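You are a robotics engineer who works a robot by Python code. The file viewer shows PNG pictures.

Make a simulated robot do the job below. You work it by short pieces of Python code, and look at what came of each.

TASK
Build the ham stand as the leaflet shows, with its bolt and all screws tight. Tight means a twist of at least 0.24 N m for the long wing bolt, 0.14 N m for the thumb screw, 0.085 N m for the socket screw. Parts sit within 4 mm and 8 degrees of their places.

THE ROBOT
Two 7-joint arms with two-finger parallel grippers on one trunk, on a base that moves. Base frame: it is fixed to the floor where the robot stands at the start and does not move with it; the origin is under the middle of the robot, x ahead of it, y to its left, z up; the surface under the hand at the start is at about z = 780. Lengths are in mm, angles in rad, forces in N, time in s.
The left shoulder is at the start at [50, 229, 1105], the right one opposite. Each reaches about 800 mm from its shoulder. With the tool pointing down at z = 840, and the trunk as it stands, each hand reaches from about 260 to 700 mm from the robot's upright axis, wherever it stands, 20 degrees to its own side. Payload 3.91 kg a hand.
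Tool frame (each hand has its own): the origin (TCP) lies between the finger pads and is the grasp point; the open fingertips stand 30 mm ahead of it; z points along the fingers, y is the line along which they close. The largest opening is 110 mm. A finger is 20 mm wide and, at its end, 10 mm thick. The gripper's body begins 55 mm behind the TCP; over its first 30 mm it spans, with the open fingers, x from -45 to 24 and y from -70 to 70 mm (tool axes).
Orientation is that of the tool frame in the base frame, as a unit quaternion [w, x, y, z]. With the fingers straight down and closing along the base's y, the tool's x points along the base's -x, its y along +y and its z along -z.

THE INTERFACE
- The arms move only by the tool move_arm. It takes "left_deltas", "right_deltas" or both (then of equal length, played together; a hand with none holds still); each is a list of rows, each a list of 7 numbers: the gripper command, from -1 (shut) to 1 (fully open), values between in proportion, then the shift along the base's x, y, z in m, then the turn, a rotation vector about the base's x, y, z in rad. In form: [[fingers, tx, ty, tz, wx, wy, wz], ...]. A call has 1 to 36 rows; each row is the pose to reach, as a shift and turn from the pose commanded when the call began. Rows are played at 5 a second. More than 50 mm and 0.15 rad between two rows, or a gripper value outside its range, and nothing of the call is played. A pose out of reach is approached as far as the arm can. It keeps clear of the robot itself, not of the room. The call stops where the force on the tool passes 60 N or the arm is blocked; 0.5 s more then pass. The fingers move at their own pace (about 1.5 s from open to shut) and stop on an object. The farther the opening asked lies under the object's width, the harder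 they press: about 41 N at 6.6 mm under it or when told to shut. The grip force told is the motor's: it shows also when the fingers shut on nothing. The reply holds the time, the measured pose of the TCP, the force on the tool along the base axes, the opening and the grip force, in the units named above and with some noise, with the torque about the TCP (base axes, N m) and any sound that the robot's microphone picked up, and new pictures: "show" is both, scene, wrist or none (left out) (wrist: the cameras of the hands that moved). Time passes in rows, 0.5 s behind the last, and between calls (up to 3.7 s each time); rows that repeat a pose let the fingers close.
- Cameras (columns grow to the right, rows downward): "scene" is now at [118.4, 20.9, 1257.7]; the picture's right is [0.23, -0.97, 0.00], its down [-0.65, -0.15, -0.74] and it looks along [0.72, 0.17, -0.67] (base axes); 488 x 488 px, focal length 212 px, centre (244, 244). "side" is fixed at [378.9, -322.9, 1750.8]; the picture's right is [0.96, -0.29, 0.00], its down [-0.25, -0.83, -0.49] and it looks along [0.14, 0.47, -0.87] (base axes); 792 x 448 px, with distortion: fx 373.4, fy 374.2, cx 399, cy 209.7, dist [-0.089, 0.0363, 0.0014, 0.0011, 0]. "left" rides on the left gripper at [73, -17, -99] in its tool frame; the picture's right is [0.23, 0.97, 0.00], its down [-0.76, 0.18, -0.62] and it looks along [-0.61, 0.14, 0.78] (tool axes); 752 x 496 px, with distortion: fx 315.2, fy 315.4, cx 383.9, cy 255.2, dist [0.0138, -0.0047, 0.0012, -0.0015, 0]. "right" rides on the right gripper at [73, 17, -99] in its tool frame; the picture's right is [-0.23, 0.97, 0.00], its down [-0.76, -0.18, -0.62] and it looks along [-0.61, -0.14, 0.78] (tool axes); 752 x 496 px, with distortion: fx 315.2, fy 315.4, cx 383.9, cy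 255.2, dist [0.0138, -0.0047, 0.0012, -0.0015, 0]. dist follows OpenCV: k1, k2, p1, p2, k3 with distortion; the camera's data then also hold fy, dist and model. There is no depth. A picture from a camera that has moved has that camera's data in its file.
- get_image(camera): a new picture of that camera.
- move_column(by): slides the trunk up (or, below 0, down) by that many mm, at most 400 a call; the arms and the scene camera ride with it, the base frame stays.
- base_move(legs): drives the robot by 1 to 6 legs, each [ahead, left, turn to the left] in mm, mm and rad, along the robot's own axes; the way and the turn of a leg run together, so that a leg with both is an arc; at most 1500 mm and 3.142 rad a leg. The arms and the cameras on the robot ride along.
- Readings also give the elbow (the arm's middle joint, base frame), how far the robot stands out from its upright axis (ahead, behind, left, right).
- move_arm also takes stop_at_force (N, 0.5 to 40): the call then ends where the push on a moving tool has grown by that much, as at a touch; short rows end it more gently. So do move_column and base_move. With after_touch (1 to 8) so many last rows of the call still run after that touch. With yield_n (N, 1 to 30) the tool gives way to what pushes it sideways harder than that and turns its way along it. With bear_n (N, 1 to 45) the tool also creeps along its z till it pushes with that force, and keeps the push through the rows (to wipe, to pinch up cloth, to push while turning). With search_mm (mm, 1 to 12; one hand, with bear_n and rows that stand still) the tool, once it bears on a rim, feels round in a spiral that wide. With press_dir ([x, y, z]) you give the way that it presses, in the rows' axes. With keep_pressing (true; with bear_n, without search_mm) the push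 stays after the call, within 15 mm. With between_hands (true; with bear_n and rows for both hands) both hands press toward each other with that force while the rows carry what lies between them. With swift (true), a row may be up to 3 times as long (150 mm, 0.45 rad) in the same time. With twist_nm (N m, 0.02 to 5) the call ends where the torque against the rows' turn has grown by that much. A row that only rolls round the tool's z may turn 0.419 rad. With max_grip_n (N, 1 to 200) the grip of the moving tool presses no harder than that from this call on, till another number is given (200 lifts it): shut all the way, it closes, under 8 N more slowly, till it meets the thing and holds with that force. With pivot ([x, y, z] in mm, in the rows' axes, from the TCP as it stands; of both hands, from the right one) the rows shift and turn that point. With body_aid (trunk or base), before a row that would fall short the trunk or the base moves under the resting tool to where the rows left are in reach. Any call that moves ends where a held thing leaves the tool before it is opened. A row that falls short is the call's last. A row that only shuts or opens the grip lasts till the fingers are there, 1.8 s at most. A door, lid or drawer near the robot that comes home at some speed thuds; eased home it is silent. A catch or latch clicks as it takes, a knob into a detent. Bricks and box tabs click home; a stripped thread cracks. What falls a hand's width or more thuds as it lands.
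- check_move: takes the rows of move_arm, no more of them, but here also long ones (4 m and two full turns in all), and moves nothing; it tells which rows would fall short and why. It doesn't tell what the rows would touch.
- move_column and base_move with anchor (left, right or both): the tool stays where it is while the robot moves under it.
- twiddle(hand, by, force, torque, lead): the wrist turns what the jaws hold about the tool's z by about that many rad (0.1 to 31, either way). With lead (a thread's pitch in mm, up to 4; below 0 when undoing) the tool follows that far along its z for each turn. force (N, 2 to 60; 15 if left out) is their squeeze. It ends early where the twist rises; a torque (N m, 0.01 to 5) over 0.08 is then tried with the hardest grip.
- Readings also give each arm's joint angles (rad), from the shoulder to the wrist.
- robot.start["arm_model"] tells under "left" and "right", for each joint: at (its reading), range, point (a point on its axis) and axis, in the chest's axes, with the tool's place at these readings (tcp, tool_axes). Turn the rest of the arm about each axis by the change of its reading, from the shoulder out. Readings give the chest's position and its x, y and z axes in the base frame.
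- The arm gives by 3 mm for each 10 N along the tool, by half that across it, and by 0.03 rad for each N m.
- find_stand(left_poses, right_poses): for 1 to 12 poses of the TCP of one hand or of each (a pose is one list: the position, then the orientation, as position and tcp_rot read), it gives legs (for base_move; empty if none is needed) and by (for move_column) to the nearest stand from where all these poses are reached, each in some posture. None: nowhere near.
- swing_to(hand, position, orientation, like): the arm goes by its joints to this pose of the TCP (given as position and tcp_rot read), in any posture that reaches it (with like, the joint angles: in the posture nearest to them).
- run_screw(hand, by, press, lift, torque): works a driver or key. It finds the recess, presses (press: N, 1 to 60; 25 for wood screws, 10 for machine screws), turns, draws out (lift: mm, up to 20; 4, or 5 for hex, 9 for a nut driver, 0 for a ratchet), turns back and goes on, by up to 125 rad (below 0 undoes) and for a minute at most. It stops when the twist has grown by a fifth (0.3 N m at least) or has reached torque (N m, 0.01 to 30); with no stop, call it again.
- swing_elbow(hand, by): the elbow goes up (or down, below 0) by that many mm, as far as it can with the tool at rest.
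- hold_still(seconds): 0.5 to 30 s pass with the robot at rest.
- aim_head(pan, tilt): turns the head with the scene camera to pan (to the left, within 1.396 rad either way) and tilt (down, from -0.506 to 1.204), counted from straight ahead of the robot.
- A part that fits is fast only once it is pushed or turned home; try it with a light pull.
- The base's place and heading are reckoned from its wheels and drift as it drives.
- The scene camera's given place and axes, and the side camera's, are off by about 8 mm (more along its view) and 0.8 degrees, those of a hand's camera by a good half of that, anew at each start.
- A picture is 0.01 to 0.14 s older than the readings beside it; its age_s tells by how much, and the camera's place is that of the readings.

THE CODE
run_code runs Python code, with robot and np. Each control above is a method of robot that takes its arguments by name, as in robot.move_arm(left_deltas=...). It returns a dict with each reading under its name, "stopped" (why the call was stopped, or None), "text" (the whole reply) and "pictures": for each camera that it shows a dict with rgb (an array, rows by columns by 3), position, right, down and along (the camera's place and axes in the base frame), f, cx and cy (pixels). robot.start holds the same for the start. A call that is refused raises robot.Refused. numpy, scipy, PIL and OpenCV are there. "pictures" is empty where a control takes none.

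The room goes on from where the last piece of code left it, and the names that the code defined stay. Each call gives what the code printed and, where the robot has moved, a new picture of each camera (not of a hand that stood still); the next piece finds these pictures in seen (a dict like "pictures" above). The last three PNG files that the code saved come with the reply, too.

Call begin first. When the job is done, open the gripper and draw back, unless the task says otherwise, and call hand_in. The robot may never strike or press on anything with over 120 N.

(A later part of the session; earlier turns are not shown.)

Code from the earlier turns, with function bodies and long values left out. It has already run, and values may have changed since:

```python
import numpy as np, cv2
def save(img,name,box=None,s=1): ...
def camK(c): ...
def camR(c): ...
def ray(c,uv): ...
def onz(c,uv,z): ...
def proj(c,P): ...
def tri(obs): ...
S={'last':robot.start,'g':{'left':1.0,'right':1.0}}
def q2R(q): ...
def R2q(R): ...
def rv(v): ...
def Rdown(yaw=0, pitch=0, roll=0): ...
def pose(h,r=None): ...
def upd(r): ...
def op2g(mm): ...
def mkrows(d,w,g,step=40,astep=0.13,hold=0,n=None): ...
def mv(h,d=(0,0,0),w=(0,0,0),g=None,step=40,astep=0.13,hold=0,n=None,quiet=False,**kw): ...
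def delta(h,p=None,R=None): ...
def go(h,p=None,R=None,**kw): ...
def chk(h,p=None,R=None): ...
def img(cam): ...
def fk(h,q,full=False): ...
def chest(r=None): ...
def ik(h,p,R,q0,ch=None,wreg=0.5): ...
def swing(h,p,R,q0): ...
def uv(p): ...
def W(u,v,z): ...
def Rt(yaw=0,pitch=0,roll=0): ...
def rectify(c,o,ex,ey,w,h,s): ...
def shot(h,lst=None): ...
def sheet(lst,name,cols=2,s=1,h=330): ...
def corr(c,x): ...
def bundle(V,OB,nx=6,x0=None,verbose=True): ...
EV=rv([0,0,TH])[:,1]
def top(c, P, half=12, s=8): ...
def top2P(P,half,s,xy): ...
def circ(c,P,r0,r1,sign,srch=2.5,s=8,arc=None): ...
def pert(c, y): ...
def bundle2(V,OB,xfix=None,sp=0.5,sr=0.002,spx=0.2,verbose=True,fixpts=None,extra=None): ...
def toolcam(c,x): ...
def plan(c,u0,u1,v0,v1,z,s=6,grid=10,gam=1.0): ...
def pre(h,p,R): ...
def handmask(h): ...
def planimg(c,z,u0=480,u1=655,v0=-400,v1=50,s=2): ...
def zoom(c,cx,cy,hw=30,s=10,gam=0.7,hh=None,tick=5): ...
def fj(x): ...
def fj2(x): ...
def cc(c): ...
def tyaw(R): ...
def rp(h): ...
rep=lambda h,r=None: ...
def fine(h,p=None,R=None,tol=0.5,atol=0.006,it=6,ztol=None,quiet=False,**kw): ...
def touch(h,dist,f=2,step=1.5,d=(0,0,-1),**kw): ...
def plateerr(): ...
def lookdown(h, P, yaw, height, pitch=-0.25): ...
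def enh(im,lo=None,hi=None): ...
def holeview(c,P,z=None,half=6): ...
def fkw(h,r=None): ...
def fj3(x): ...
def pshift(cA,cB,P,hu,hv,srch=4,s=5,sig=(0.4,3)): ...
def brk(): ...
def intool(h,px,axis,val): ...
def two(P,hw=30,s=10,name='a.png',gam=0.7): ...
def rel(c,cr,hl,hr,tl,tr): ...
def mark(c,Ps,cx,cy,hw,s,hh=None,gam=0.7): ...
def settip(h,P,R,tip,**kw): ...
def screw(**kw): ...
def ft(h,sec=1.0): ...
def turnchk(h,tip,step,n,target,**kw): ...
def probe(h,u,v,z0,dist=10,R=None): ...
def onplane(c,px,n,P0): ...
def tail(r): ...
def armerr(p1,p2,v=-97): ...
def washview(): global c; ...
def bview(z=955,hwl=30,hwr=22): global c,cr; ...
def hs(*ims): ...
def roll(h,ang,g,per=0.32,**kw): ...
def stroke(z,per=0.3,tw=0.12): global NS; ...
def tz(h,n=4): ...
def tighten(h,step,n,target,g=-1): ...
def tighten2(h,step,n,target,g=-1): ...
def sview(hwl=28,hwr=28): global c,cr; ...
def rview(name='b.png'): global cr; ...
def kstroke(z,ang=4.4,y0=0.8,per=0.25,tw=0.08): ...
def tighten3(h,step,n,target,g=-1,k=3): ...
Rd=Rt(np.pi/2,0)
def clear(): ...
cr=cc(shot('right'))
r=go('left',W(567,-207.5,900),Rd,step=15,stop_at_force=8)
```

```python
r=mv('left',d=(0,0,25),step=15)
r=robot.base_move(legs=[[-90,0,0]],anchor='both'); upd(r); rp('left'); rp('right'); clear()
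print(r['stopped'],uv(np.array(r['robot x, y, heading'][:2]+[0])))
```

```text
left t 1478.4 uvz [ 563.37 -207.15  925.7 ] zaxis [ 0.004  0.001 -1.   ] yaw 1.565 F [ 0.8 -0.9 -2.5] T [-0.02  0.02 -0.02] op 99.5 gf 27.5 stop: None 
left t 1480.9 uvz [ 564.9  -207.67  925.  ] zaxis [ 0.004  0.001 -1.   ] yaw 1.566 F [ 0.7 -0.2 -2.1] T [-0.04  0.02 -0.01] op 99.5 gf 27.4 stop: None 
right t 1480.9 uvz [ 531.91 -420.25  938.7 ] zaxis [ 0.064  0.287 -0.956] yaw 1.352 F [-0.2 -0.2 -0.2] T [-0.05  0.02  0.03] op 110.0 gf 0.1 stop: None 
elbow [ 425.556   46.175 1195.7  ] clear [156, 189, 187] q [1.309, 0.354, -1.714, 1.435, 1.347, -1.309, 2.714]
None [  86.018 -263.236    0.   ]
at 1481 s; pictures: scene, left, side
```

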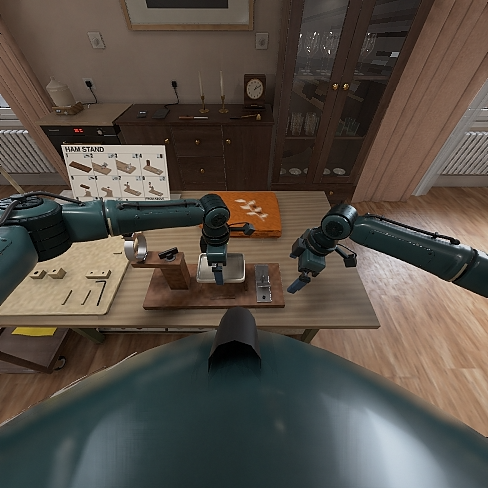

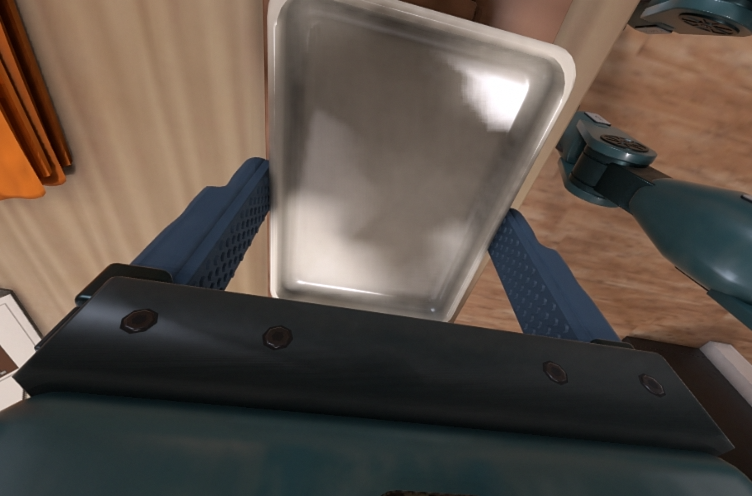

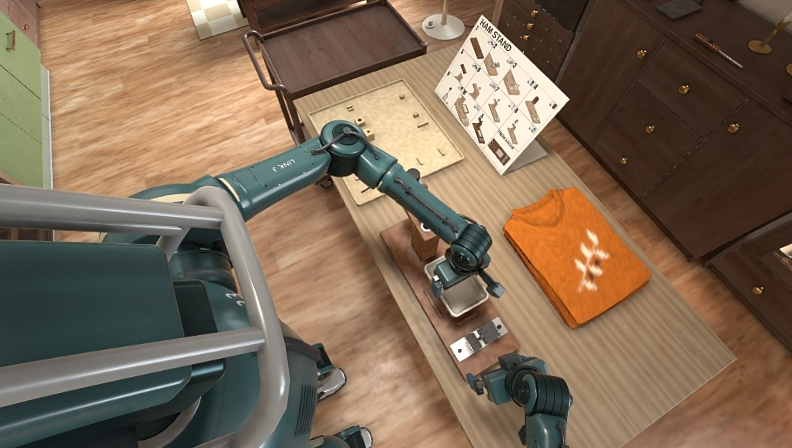

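```python
r=go('left',W(566.5,-207,880),Rd,step=15,stop_at_force=8); clear()
r=go('left',W(566.5,-207,857),Rd,step=8,stop_at_force=5); clear()
r=go('right',W(586,-415,935),Rt(np.pi/2,0.33),step=30)
ra=cc(shot('right'))
r=go('right',W(470,-400,935),Rt(0.8,0.33),step=30)
r=go('right',W(425,-230,915),Rt(0,0.33),step=30)
rb=cc(shot('right'))
save(plan(ra,490,650,-310,-105,811.3,s=5,gam=0.7),'a.png')
save(plan(rb,490,650,-310,-105,811.3,s=5,gam=0.7),'b.png')
print(uv(ra['position']),uv(rb['position']))
```

```text
left t 1483.1 uvz [ 567.36 -206.13  879.8 ] zaxis [ 0.004  0.001 -1.   ] yaw 1.566 F [ 0.2 -1.3 -2.4] T [-0.01  0.01 -0.02] op 99.5 gf 27.9 stop: None 
elbow [ 421.378   38.146 1172.4  ] clear [139, 163, 153] q [1.227, 0.319, -1.733, 1.335, 1.295, -1.239, 2.677]
left t 1484.6 uvz [ 566.06 -208.    857.1 ] zaxis [-0.006  0.001 -1.   ] yaw 1.578 F [ 0.   0.  -1.9] T [ 0.02 -0.02  0.  ] op 99.5 gf 27.6 stop: None 
elbow [ 415.485   27.198 1160.7  ] clear [137, 155, 139] q [1.183, 0.293, -1.737, 1.272, 1.281, -1.21, 2.66]
right t 1485.4 uvz [ 586.07 -414.8   936.6 ] zaxis [-0.002  0.323 -0.947] yaw 1.575 F [0.  0.1 0.6] T [ 0.02 -0.   -0.03] op 110.0 gf 0.0 stop: None 
right t 1487.5 uvz [ 470.42 -401.46  934.1 ] zaxis [ 0.224  0.232 -0.947] yaw 0.798 F [-1.  -0.3  0.1] T [-0.01 -0.02  0.01] op 110.0 gf 0.0 stop: None 
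right t 1489.4 uvz [ 424.5  -229.82  916.9 ] zaxis [ 0.323 -0.005 -0.947] yaw -0.002 F [ 0.2 -0.7  0.7] T [ 0.01 -0.    0.02] op 110.0 gf 0.1 stop: None 
[ 565.748 -517.682 1008.007] [ 322.364 -209.847  988.302]
at 1490 s; pictures: scene, right, left, side, a.png, b.png
```

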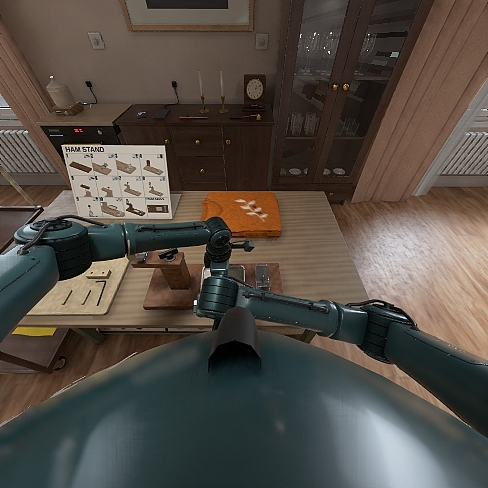

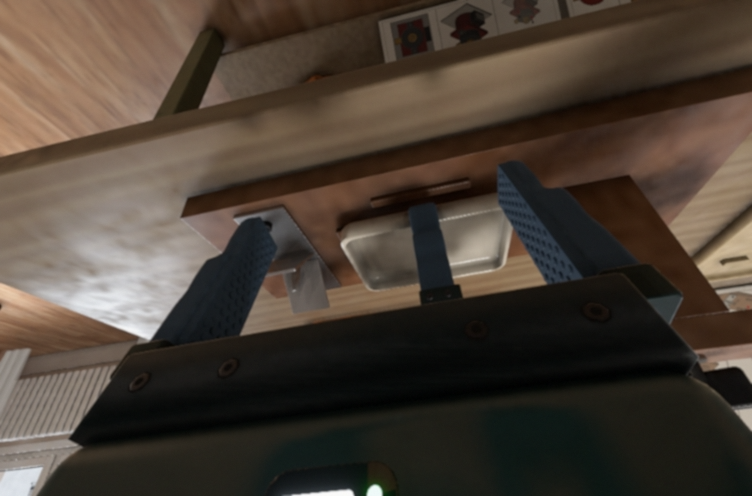

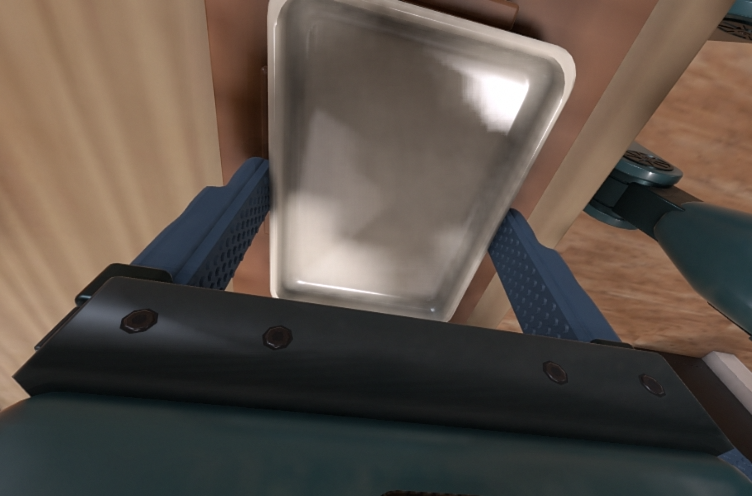

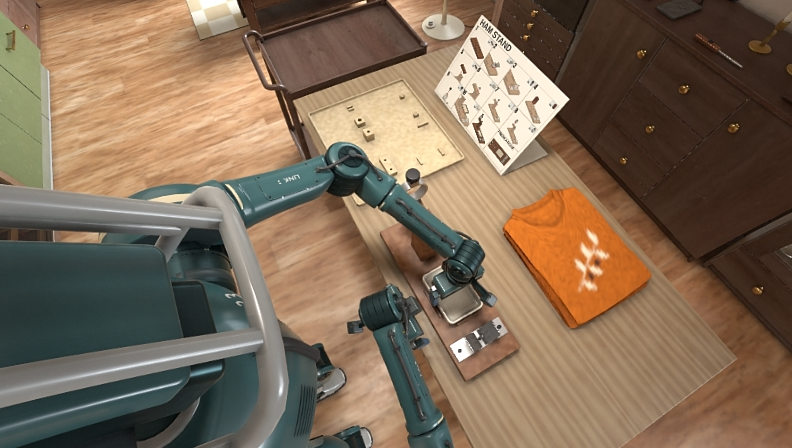

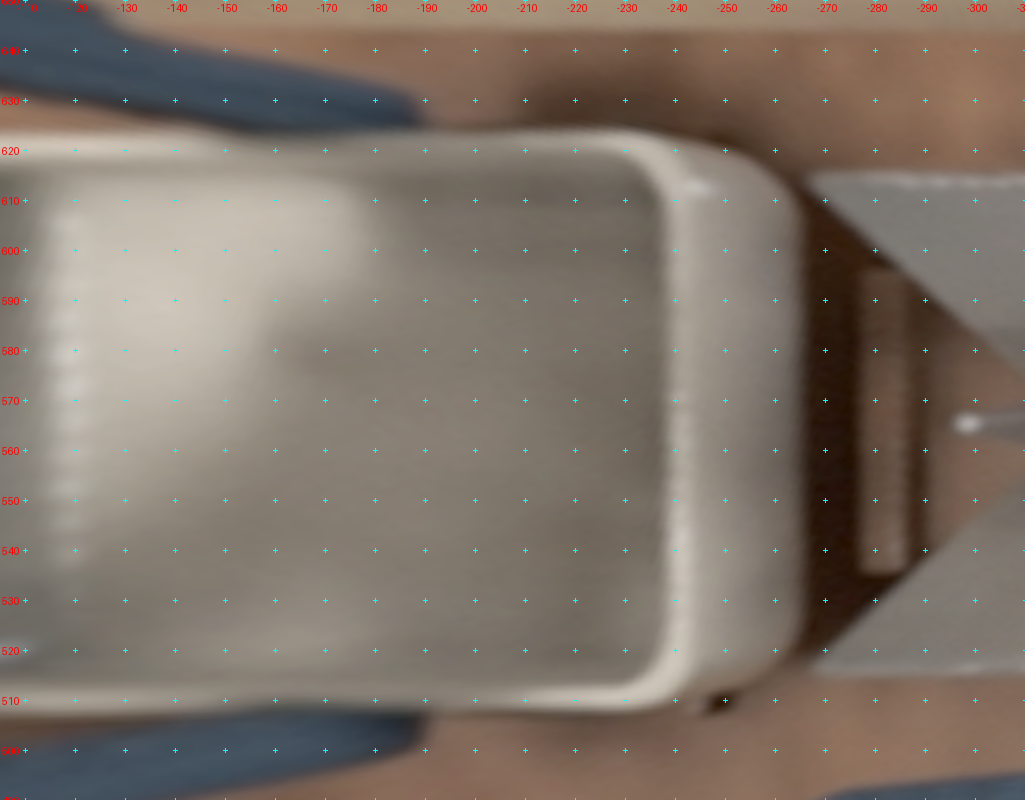

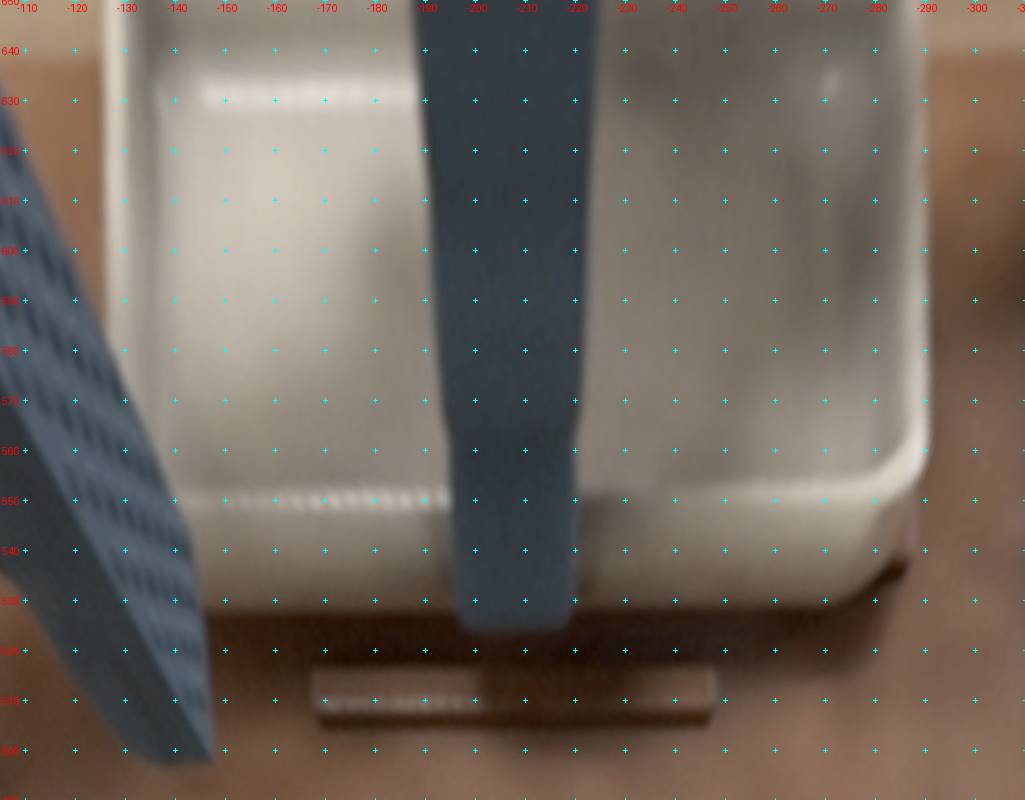

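```python
r=mv('left',d=EV*0.8+np.array([0,0,-3.]),w=(0,0,-0.008),n=2)
r=touch('left',14,f=3,step=1.2); clear()
rb=cc(shot('right'))
save(plan(rb,490,650,-310,-105,811.3,s=5,gam=0.7),'b.png')
```

```text
left t 1490.4 uvz [ 566.45 -208.08  854.4 ] zaxis [-0.004  0.002 -1.   ] yaw 1.571 F [ 0.2  0.1 -1.6] T [ 0.04  0.02 -0.01] op 99.5 gf 27.6 stop: None 
left t 1492.9 uvz [ 566.24 -206.61  846.2 ] zaxis [-0.003  0.    -1.   ] yaw 1.568 F [-0.2 -0.3 -1.7] T [-0.   -0.01 -0.02] op 99.5 gf 28.2 stop: stopped in row 10 (left hand): the force on the tool changed by as much as was asked; the commanded pose now lies on the row's line, as far along as the tool got 
elbow [ 415.48    25.158 1153.4  ] clear [134, 148, 132] q [1.162, 0.281, -1.738, 1.239, 1.272, -1.192, 2.635]
at 1493 s; pictures: scene, left, side, b.png
```

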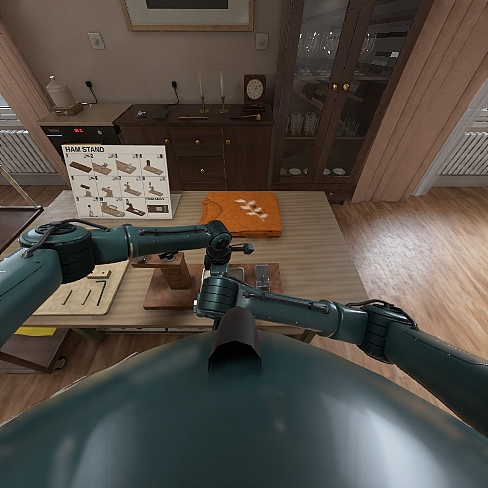

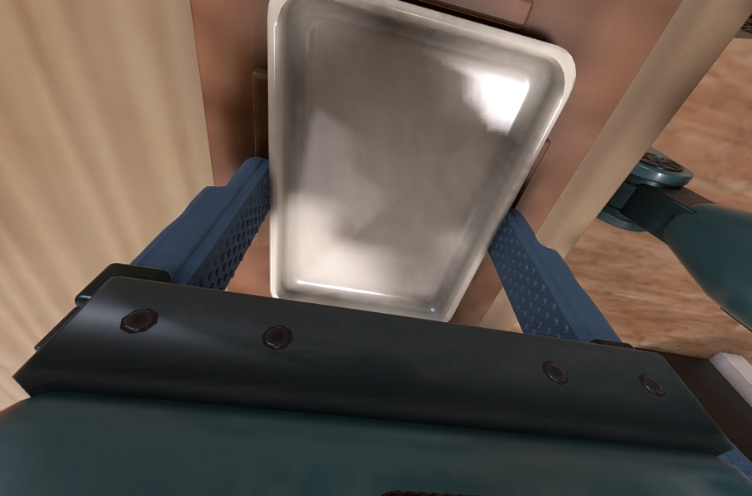

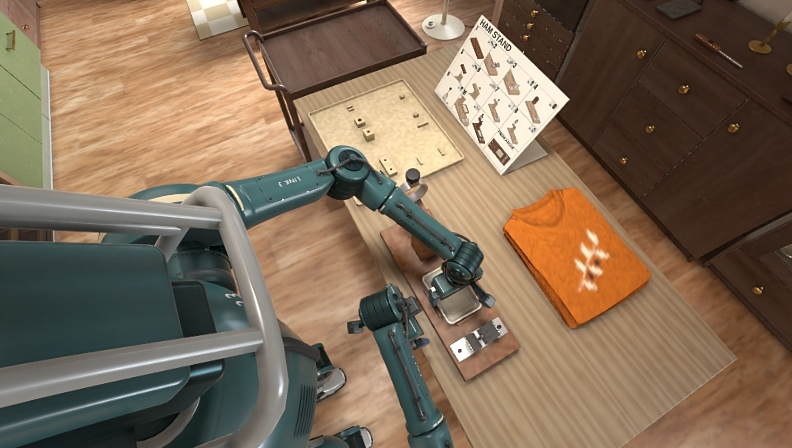

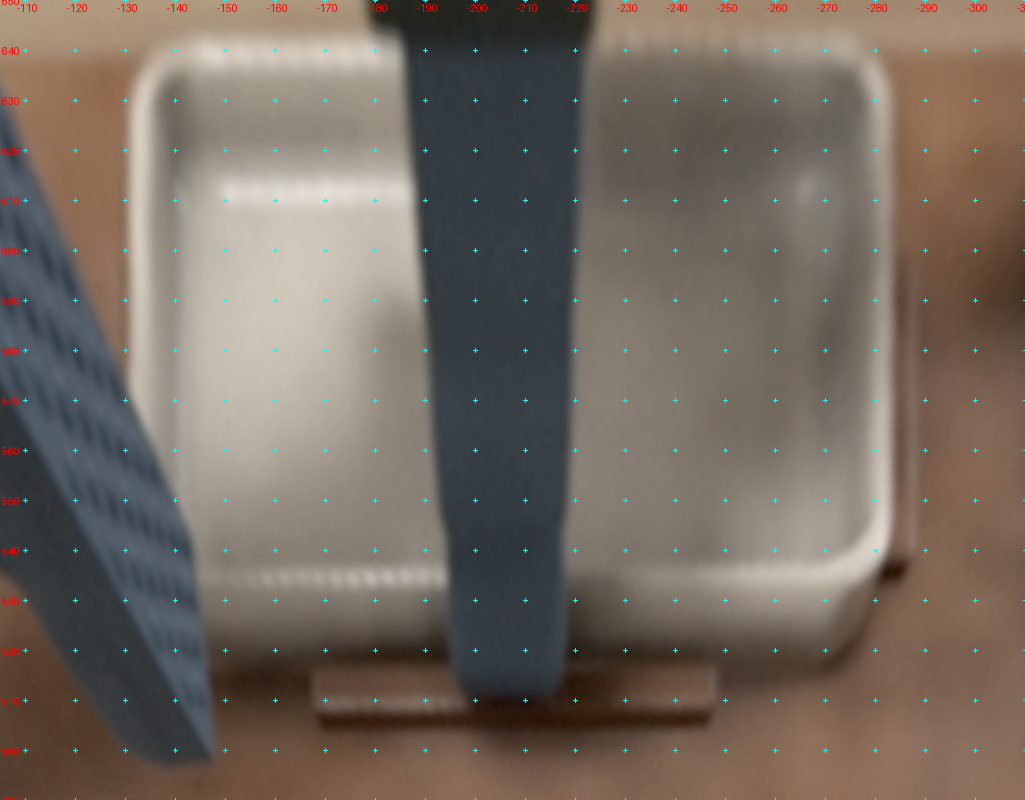

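```python
r=mv('left',hold=4,bear_n=3)
r=mv('left',g=1,hold=5,max_grip_n=200)
r=mv('left',d=(0,0,25),step=6)
r=mv('left',d=(0,0,60),step=20); clear()
l=cc(shot('left'))
save(plan(l,490,650,-310,-105,811.3,s=5,gam=0.7),'a.png')
```

```text
left t 1494.7 uvz [ 564.9  -207.16  845.3 ] zaxis [ 0.     0.003 -1.   ] yaw 1.568 F [-0.9 -1.   0.7] T [ 0.02 -0.1   0.  ] op 99.5 gf 26.9 stop: None 
left t 1496.3 uvz [ 564.69 -207.22  845.2 ] zaxis [ 0.     0.003 -1.   ] yaw 1.568 F [ 0.2 -0.5  0.6] T [-0.03  0.02  0.01] op 110.1 gf 0.1 stop: None 
left t 1497.7 uvz [ 567.38 -205.52  870.  ] zaxis [ 0.002  0.001 -1.   ] yaw 1.571 F [0.5 0.5 0.7] T [-0.03  0.03  0.03] op 110.1 gf 0.1 stop: None 
left t 1498.8 uvz [ 564.06 -206.27  931.3 ] zaxis [ 0.002  0.001 -1.   ] yaw 1.571 F [ 0.7 -0.6  0.4] T [-0.05  0.01  0.04] op 110.1 gf 0.0 stop: None 
elbow [ 424.138   51.259 1193.8  ] clear [156, 189, 189] q [1.302, 0.363, -1.682, 1.445, 1.34, -1.339, 2.71]
at 1499 s; pictures: scene, left, side, a.png
```

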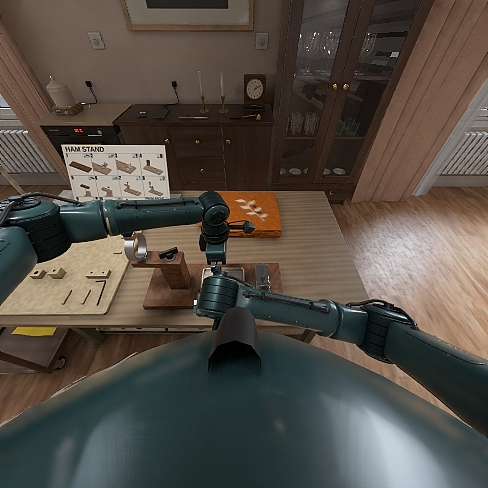

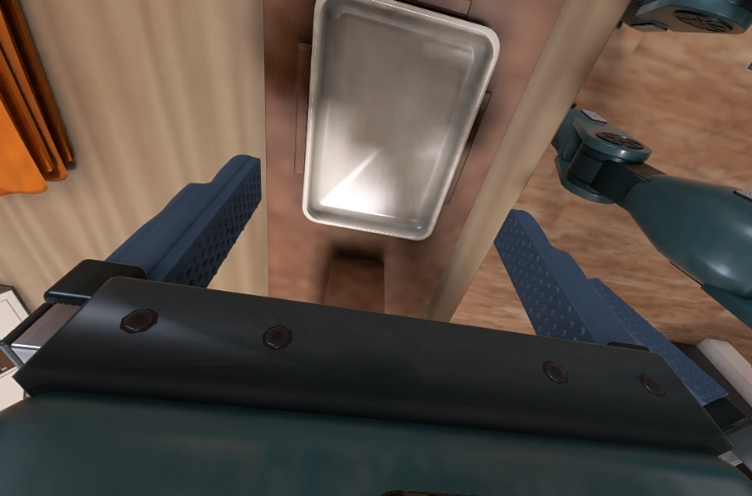

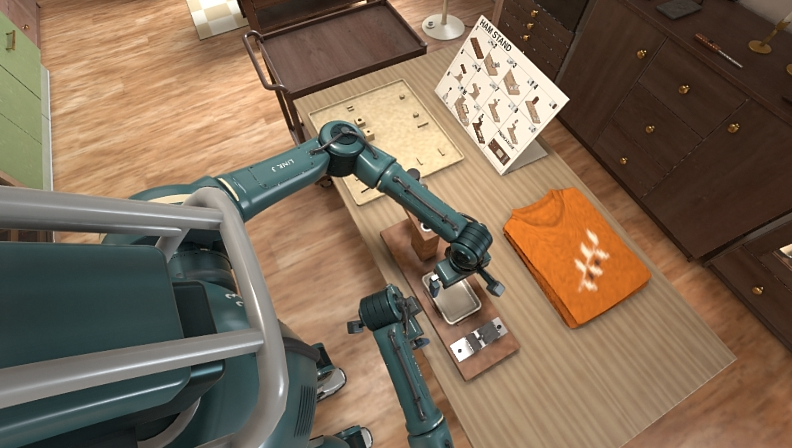

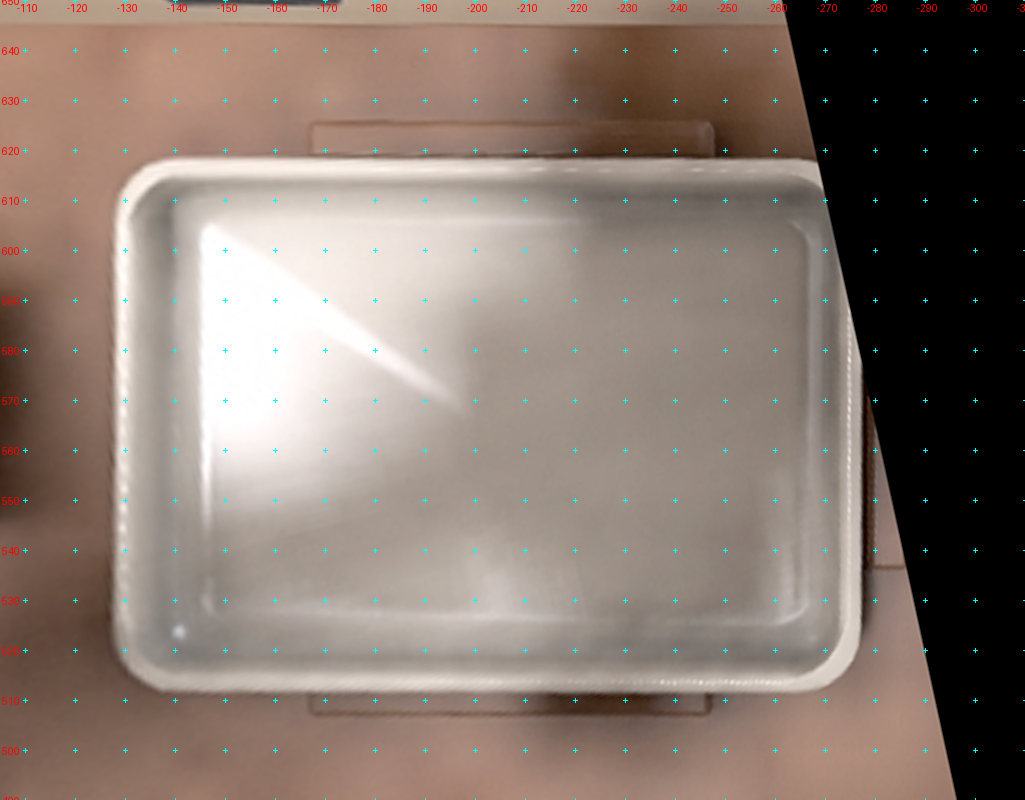

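```python
r=go('left',W(560,-200,1150),Rd,step=30); clear()
r=go('left',W(480,130,1170),Rt(0.3,0),step=30,astep=0.12); clear()
r=go('right',W(425,-130,940),Rt(0.15,0.7),step=30)
print(uv(np.array(r['right_elbow'])))
rb=cc(shot('right'))
save(np.ascontiguousarray(rb['rgb'][::-1,::-1]),'a.png',s=1.6)
p=proj(rb,W(545,-50,940))
save(np.ascontiguousarray(np.asarray(zoom(rb,round(p[0]),round(p[1]),hw=110,s=4,gam=0.7))),'b.png')
```

```text
left t 1501.3 uvz [ 562.59 -200.46 1150.  ] zaxis [ 0.  0. -1.] yaw 1.569 F [0.  0.1 0.8] T [-0.   -0.01  0.02] op 110.1 gf 0.0 stop: None 
elbow [ 430.789   67.46  1300.9  ] clear [277, 322, 357] q [1.644, 0.422, -1.47, 1.578, 1.637, -1.703, 2.751]
left t 1504.3 uvz [ 480.52  132.07 1170.8 ] zaxis [-0.     0.004 -1.   ] yaw 0.305 F [-0.5  0.3 -1.1] T [ 0.02 -0.   -0.01] op 110.1 gf 0.1 stop: None 
elbow [ 219.589  262.303 1287.5  ] clear [339, 387, 446] q [1.621, 1.386, -1.354, 1.892, 1.663, -1.824, 0.843]
right t 1505.6 uvz [ 426.26 -129.57  939.7 ] zaxis [ 0.634  0.097 -0.767] yaw 0.151 F [-0.2  0.5  0.2] T [-0.01  0.01 -0.01] op 110.0 gf 0.1 stop: None 
[ 332.334 -446.423 1047.8  ]
at 1506 s; pictures: scene, right, left, side, a.png, b.png
```

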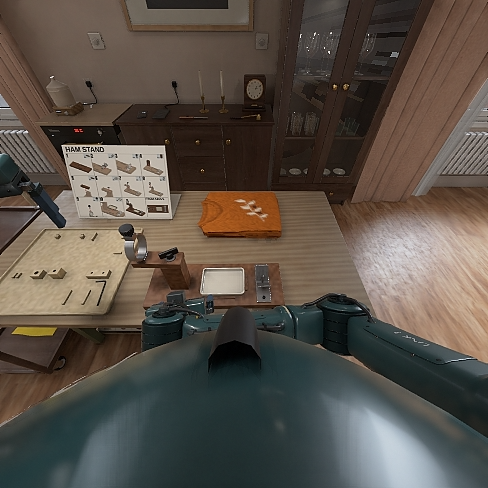

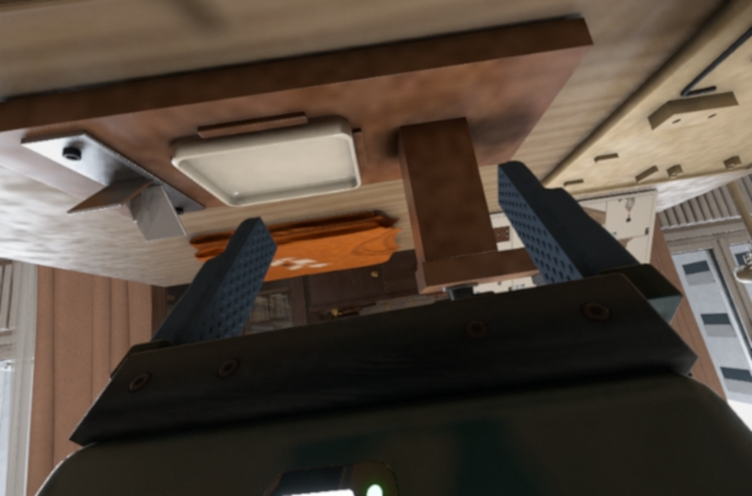

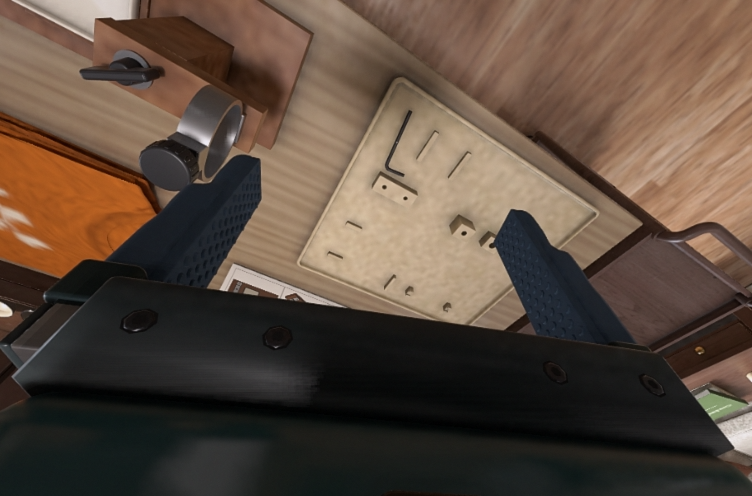

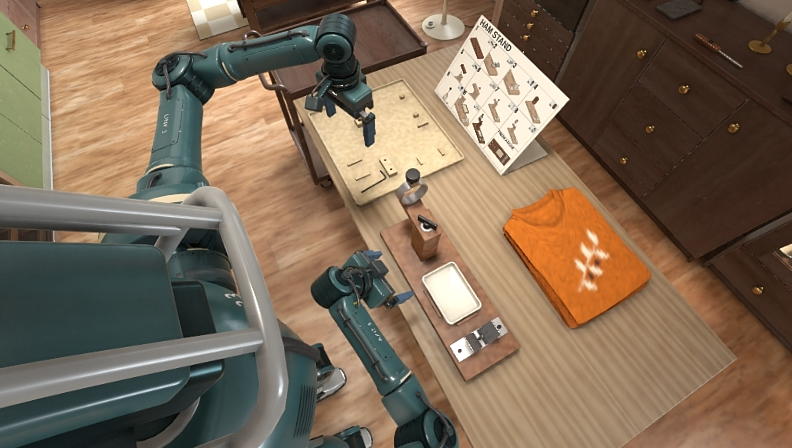

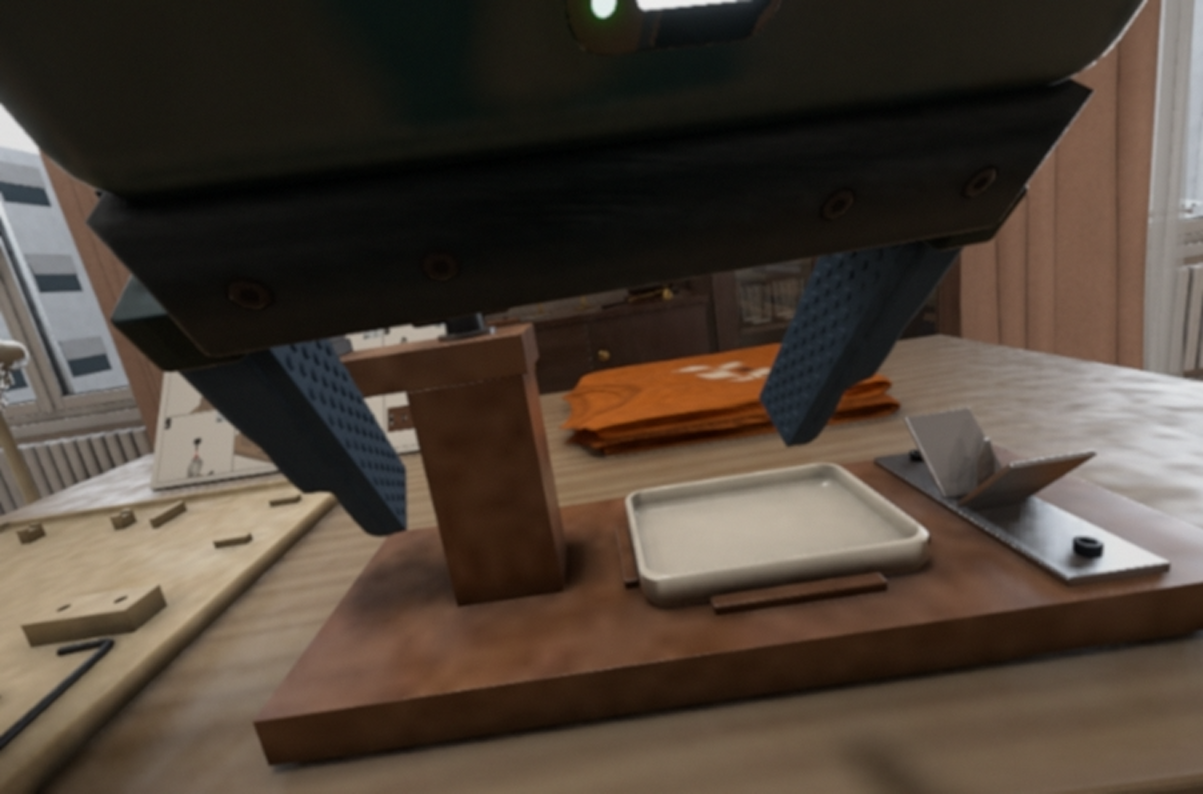

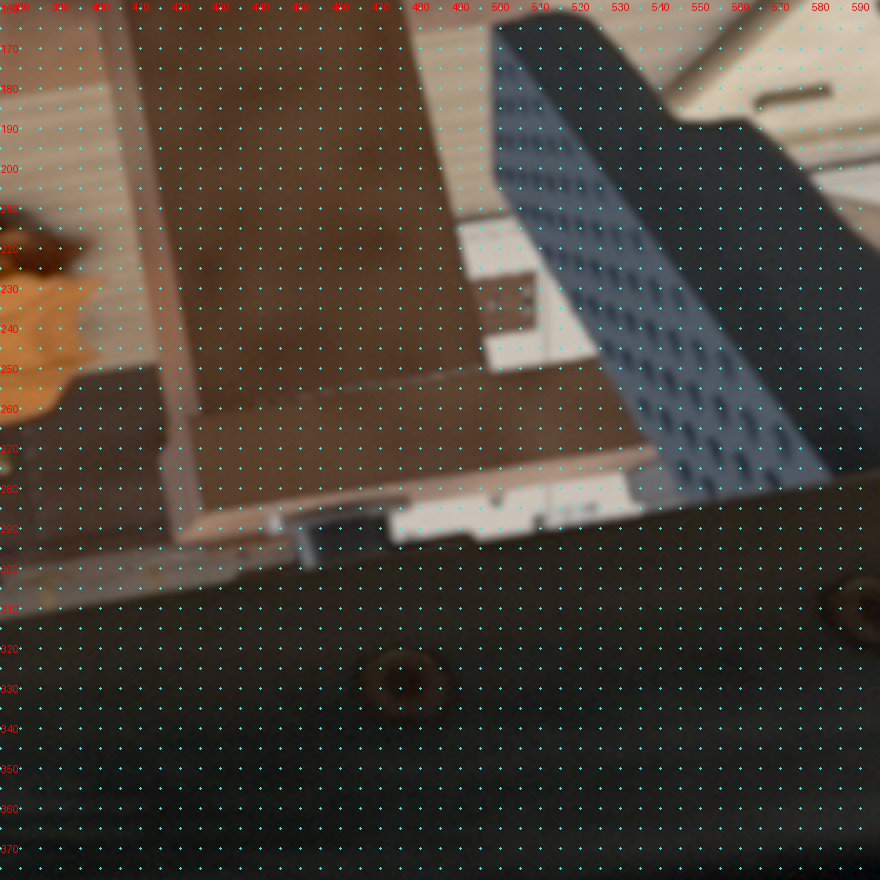

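```python
r=go('right',W(430,-330,1080),Rt(0.0,0.3),g=1,step=30)
r=go('right',W(430,-500,1120),Rt(0.0,0.1),g=1,step=30)
r=go('left',W(420,150,1190),Rt(0.2,0.0),g=1,step=30)
r=robot.hold_still(seconds=3); upd(r); rp('left'); rp('right')
s=robot.get_image(camera='scene')['pictures']['scene']
save(zoom(s,200,262,hw=100,s=5,hh=60,gam=0.8,tick=1000),'a.png')
s2=robot.get_image(camera='side')['pictures']['side']
save(zoom(s2,450,270,hw=100,s=4,hh=120,gam=0.8,tick=1000),'b.png')
```

```text
right t 1508.3 uvz [ 428.11 -329.32 1078.  ] zaxis [ 0.298  0.002 -0.954] yaw 0.003 F [0.2 0.8 0. ] T [0.   0.01 0.02] op 110.0 gf 0.1 stop: None 
right t 1510.0 uvz [ 429.69 -498.71 1122.9 ] zaxis [ 0.098  0.    -0.995] yaw -0.001 F [-0.1  0.2  0.6] T [ 0.02 -0.01  0.03] op 110.0 gf 0.0 stop: None 
left t 1511.0 uvz [ 417.81  150.39 1189.8 ] zaxis [-0.002 -0.004 -1.   ] yaw 0.199 F [ 0.1 -0.1  0.5] T [ 0.02 -0.    0.01] op 110.1 gf 0.1 stop: None 
left t 1514.0 uvz [ 418.3   150.29 1189.6 ] zaxis [-0.004 -0.004 -1.   ] yaw 0.199 F [ 0.1 -0.2 -0.1] T [0.01 0.03 0.04] op 110.1 gf 0.0 stop: None 
right t 1514.0 uvz [ 429.85 -498.43 1122.7 ] zaxis [ 0.098 -0.002 -0.995] yaw -0.002 F [ 0.5  0.2 -0.3] T [-0.02  0.02  0.01] op 110.0 gf 0.0 stop: None
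at 1514 s; pictures: scene, right, left, side, a.png, b.png
```

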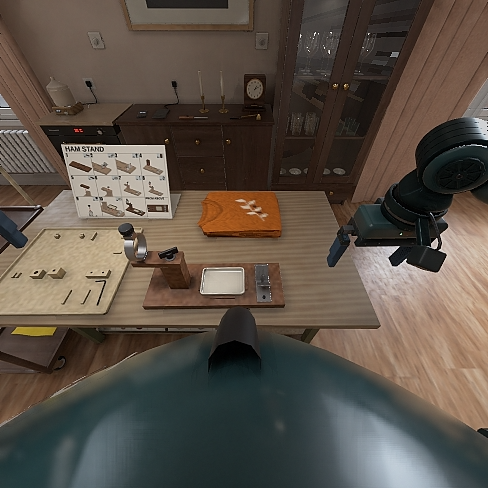

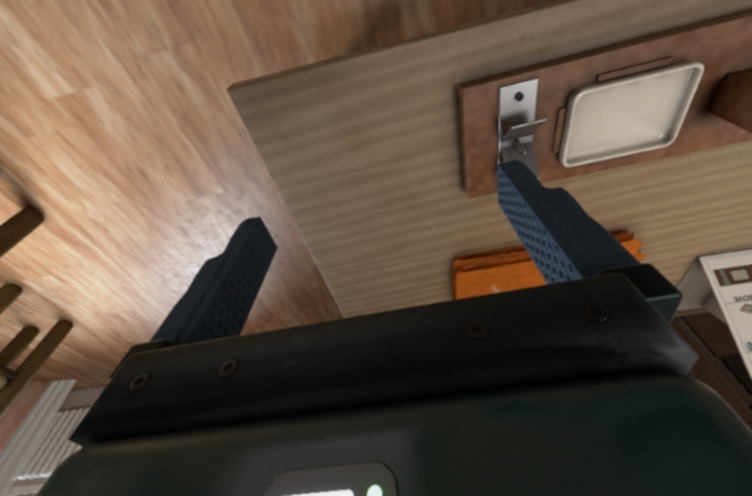

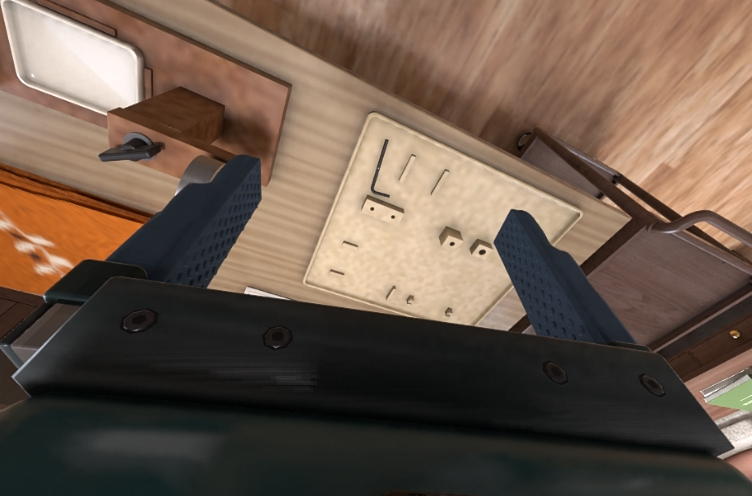

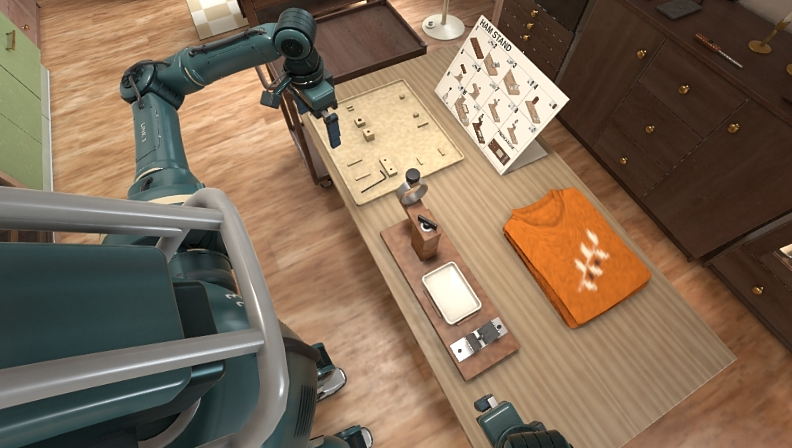

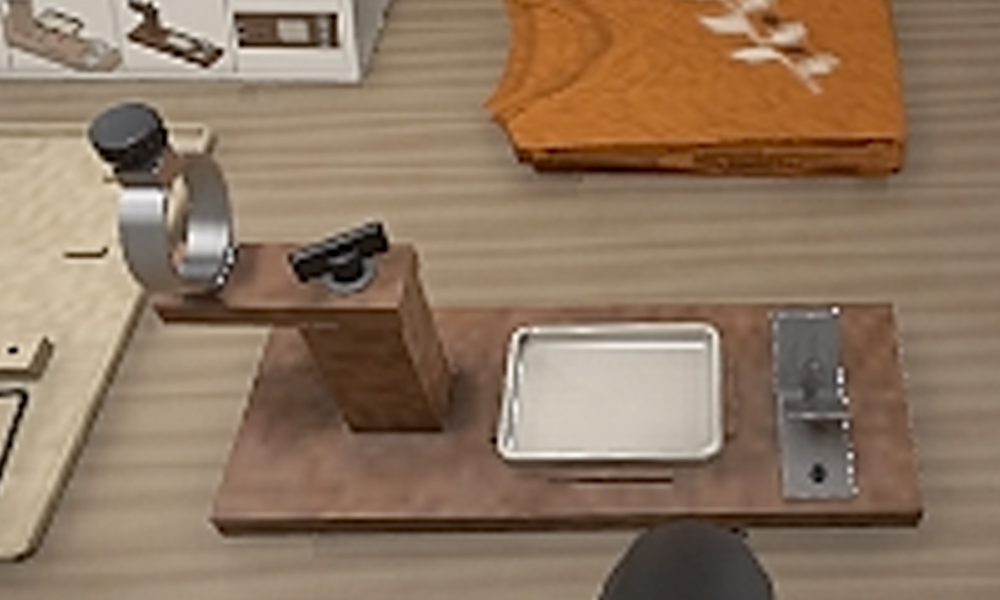

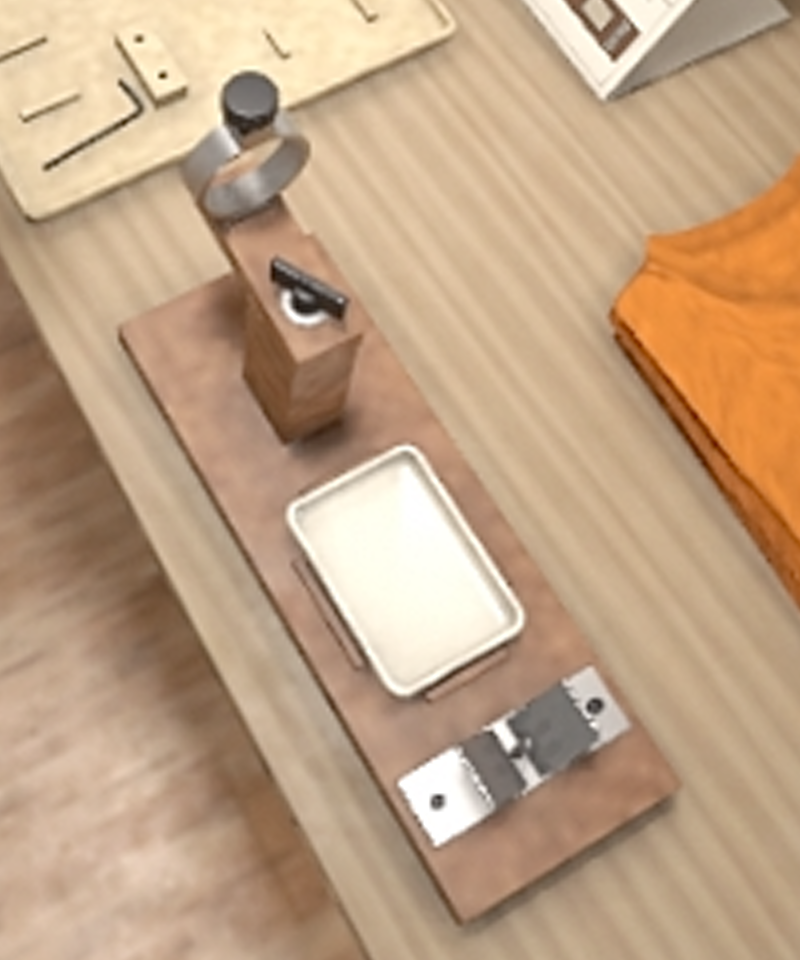

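Request:
hand_in()

```text
Handed in.
```

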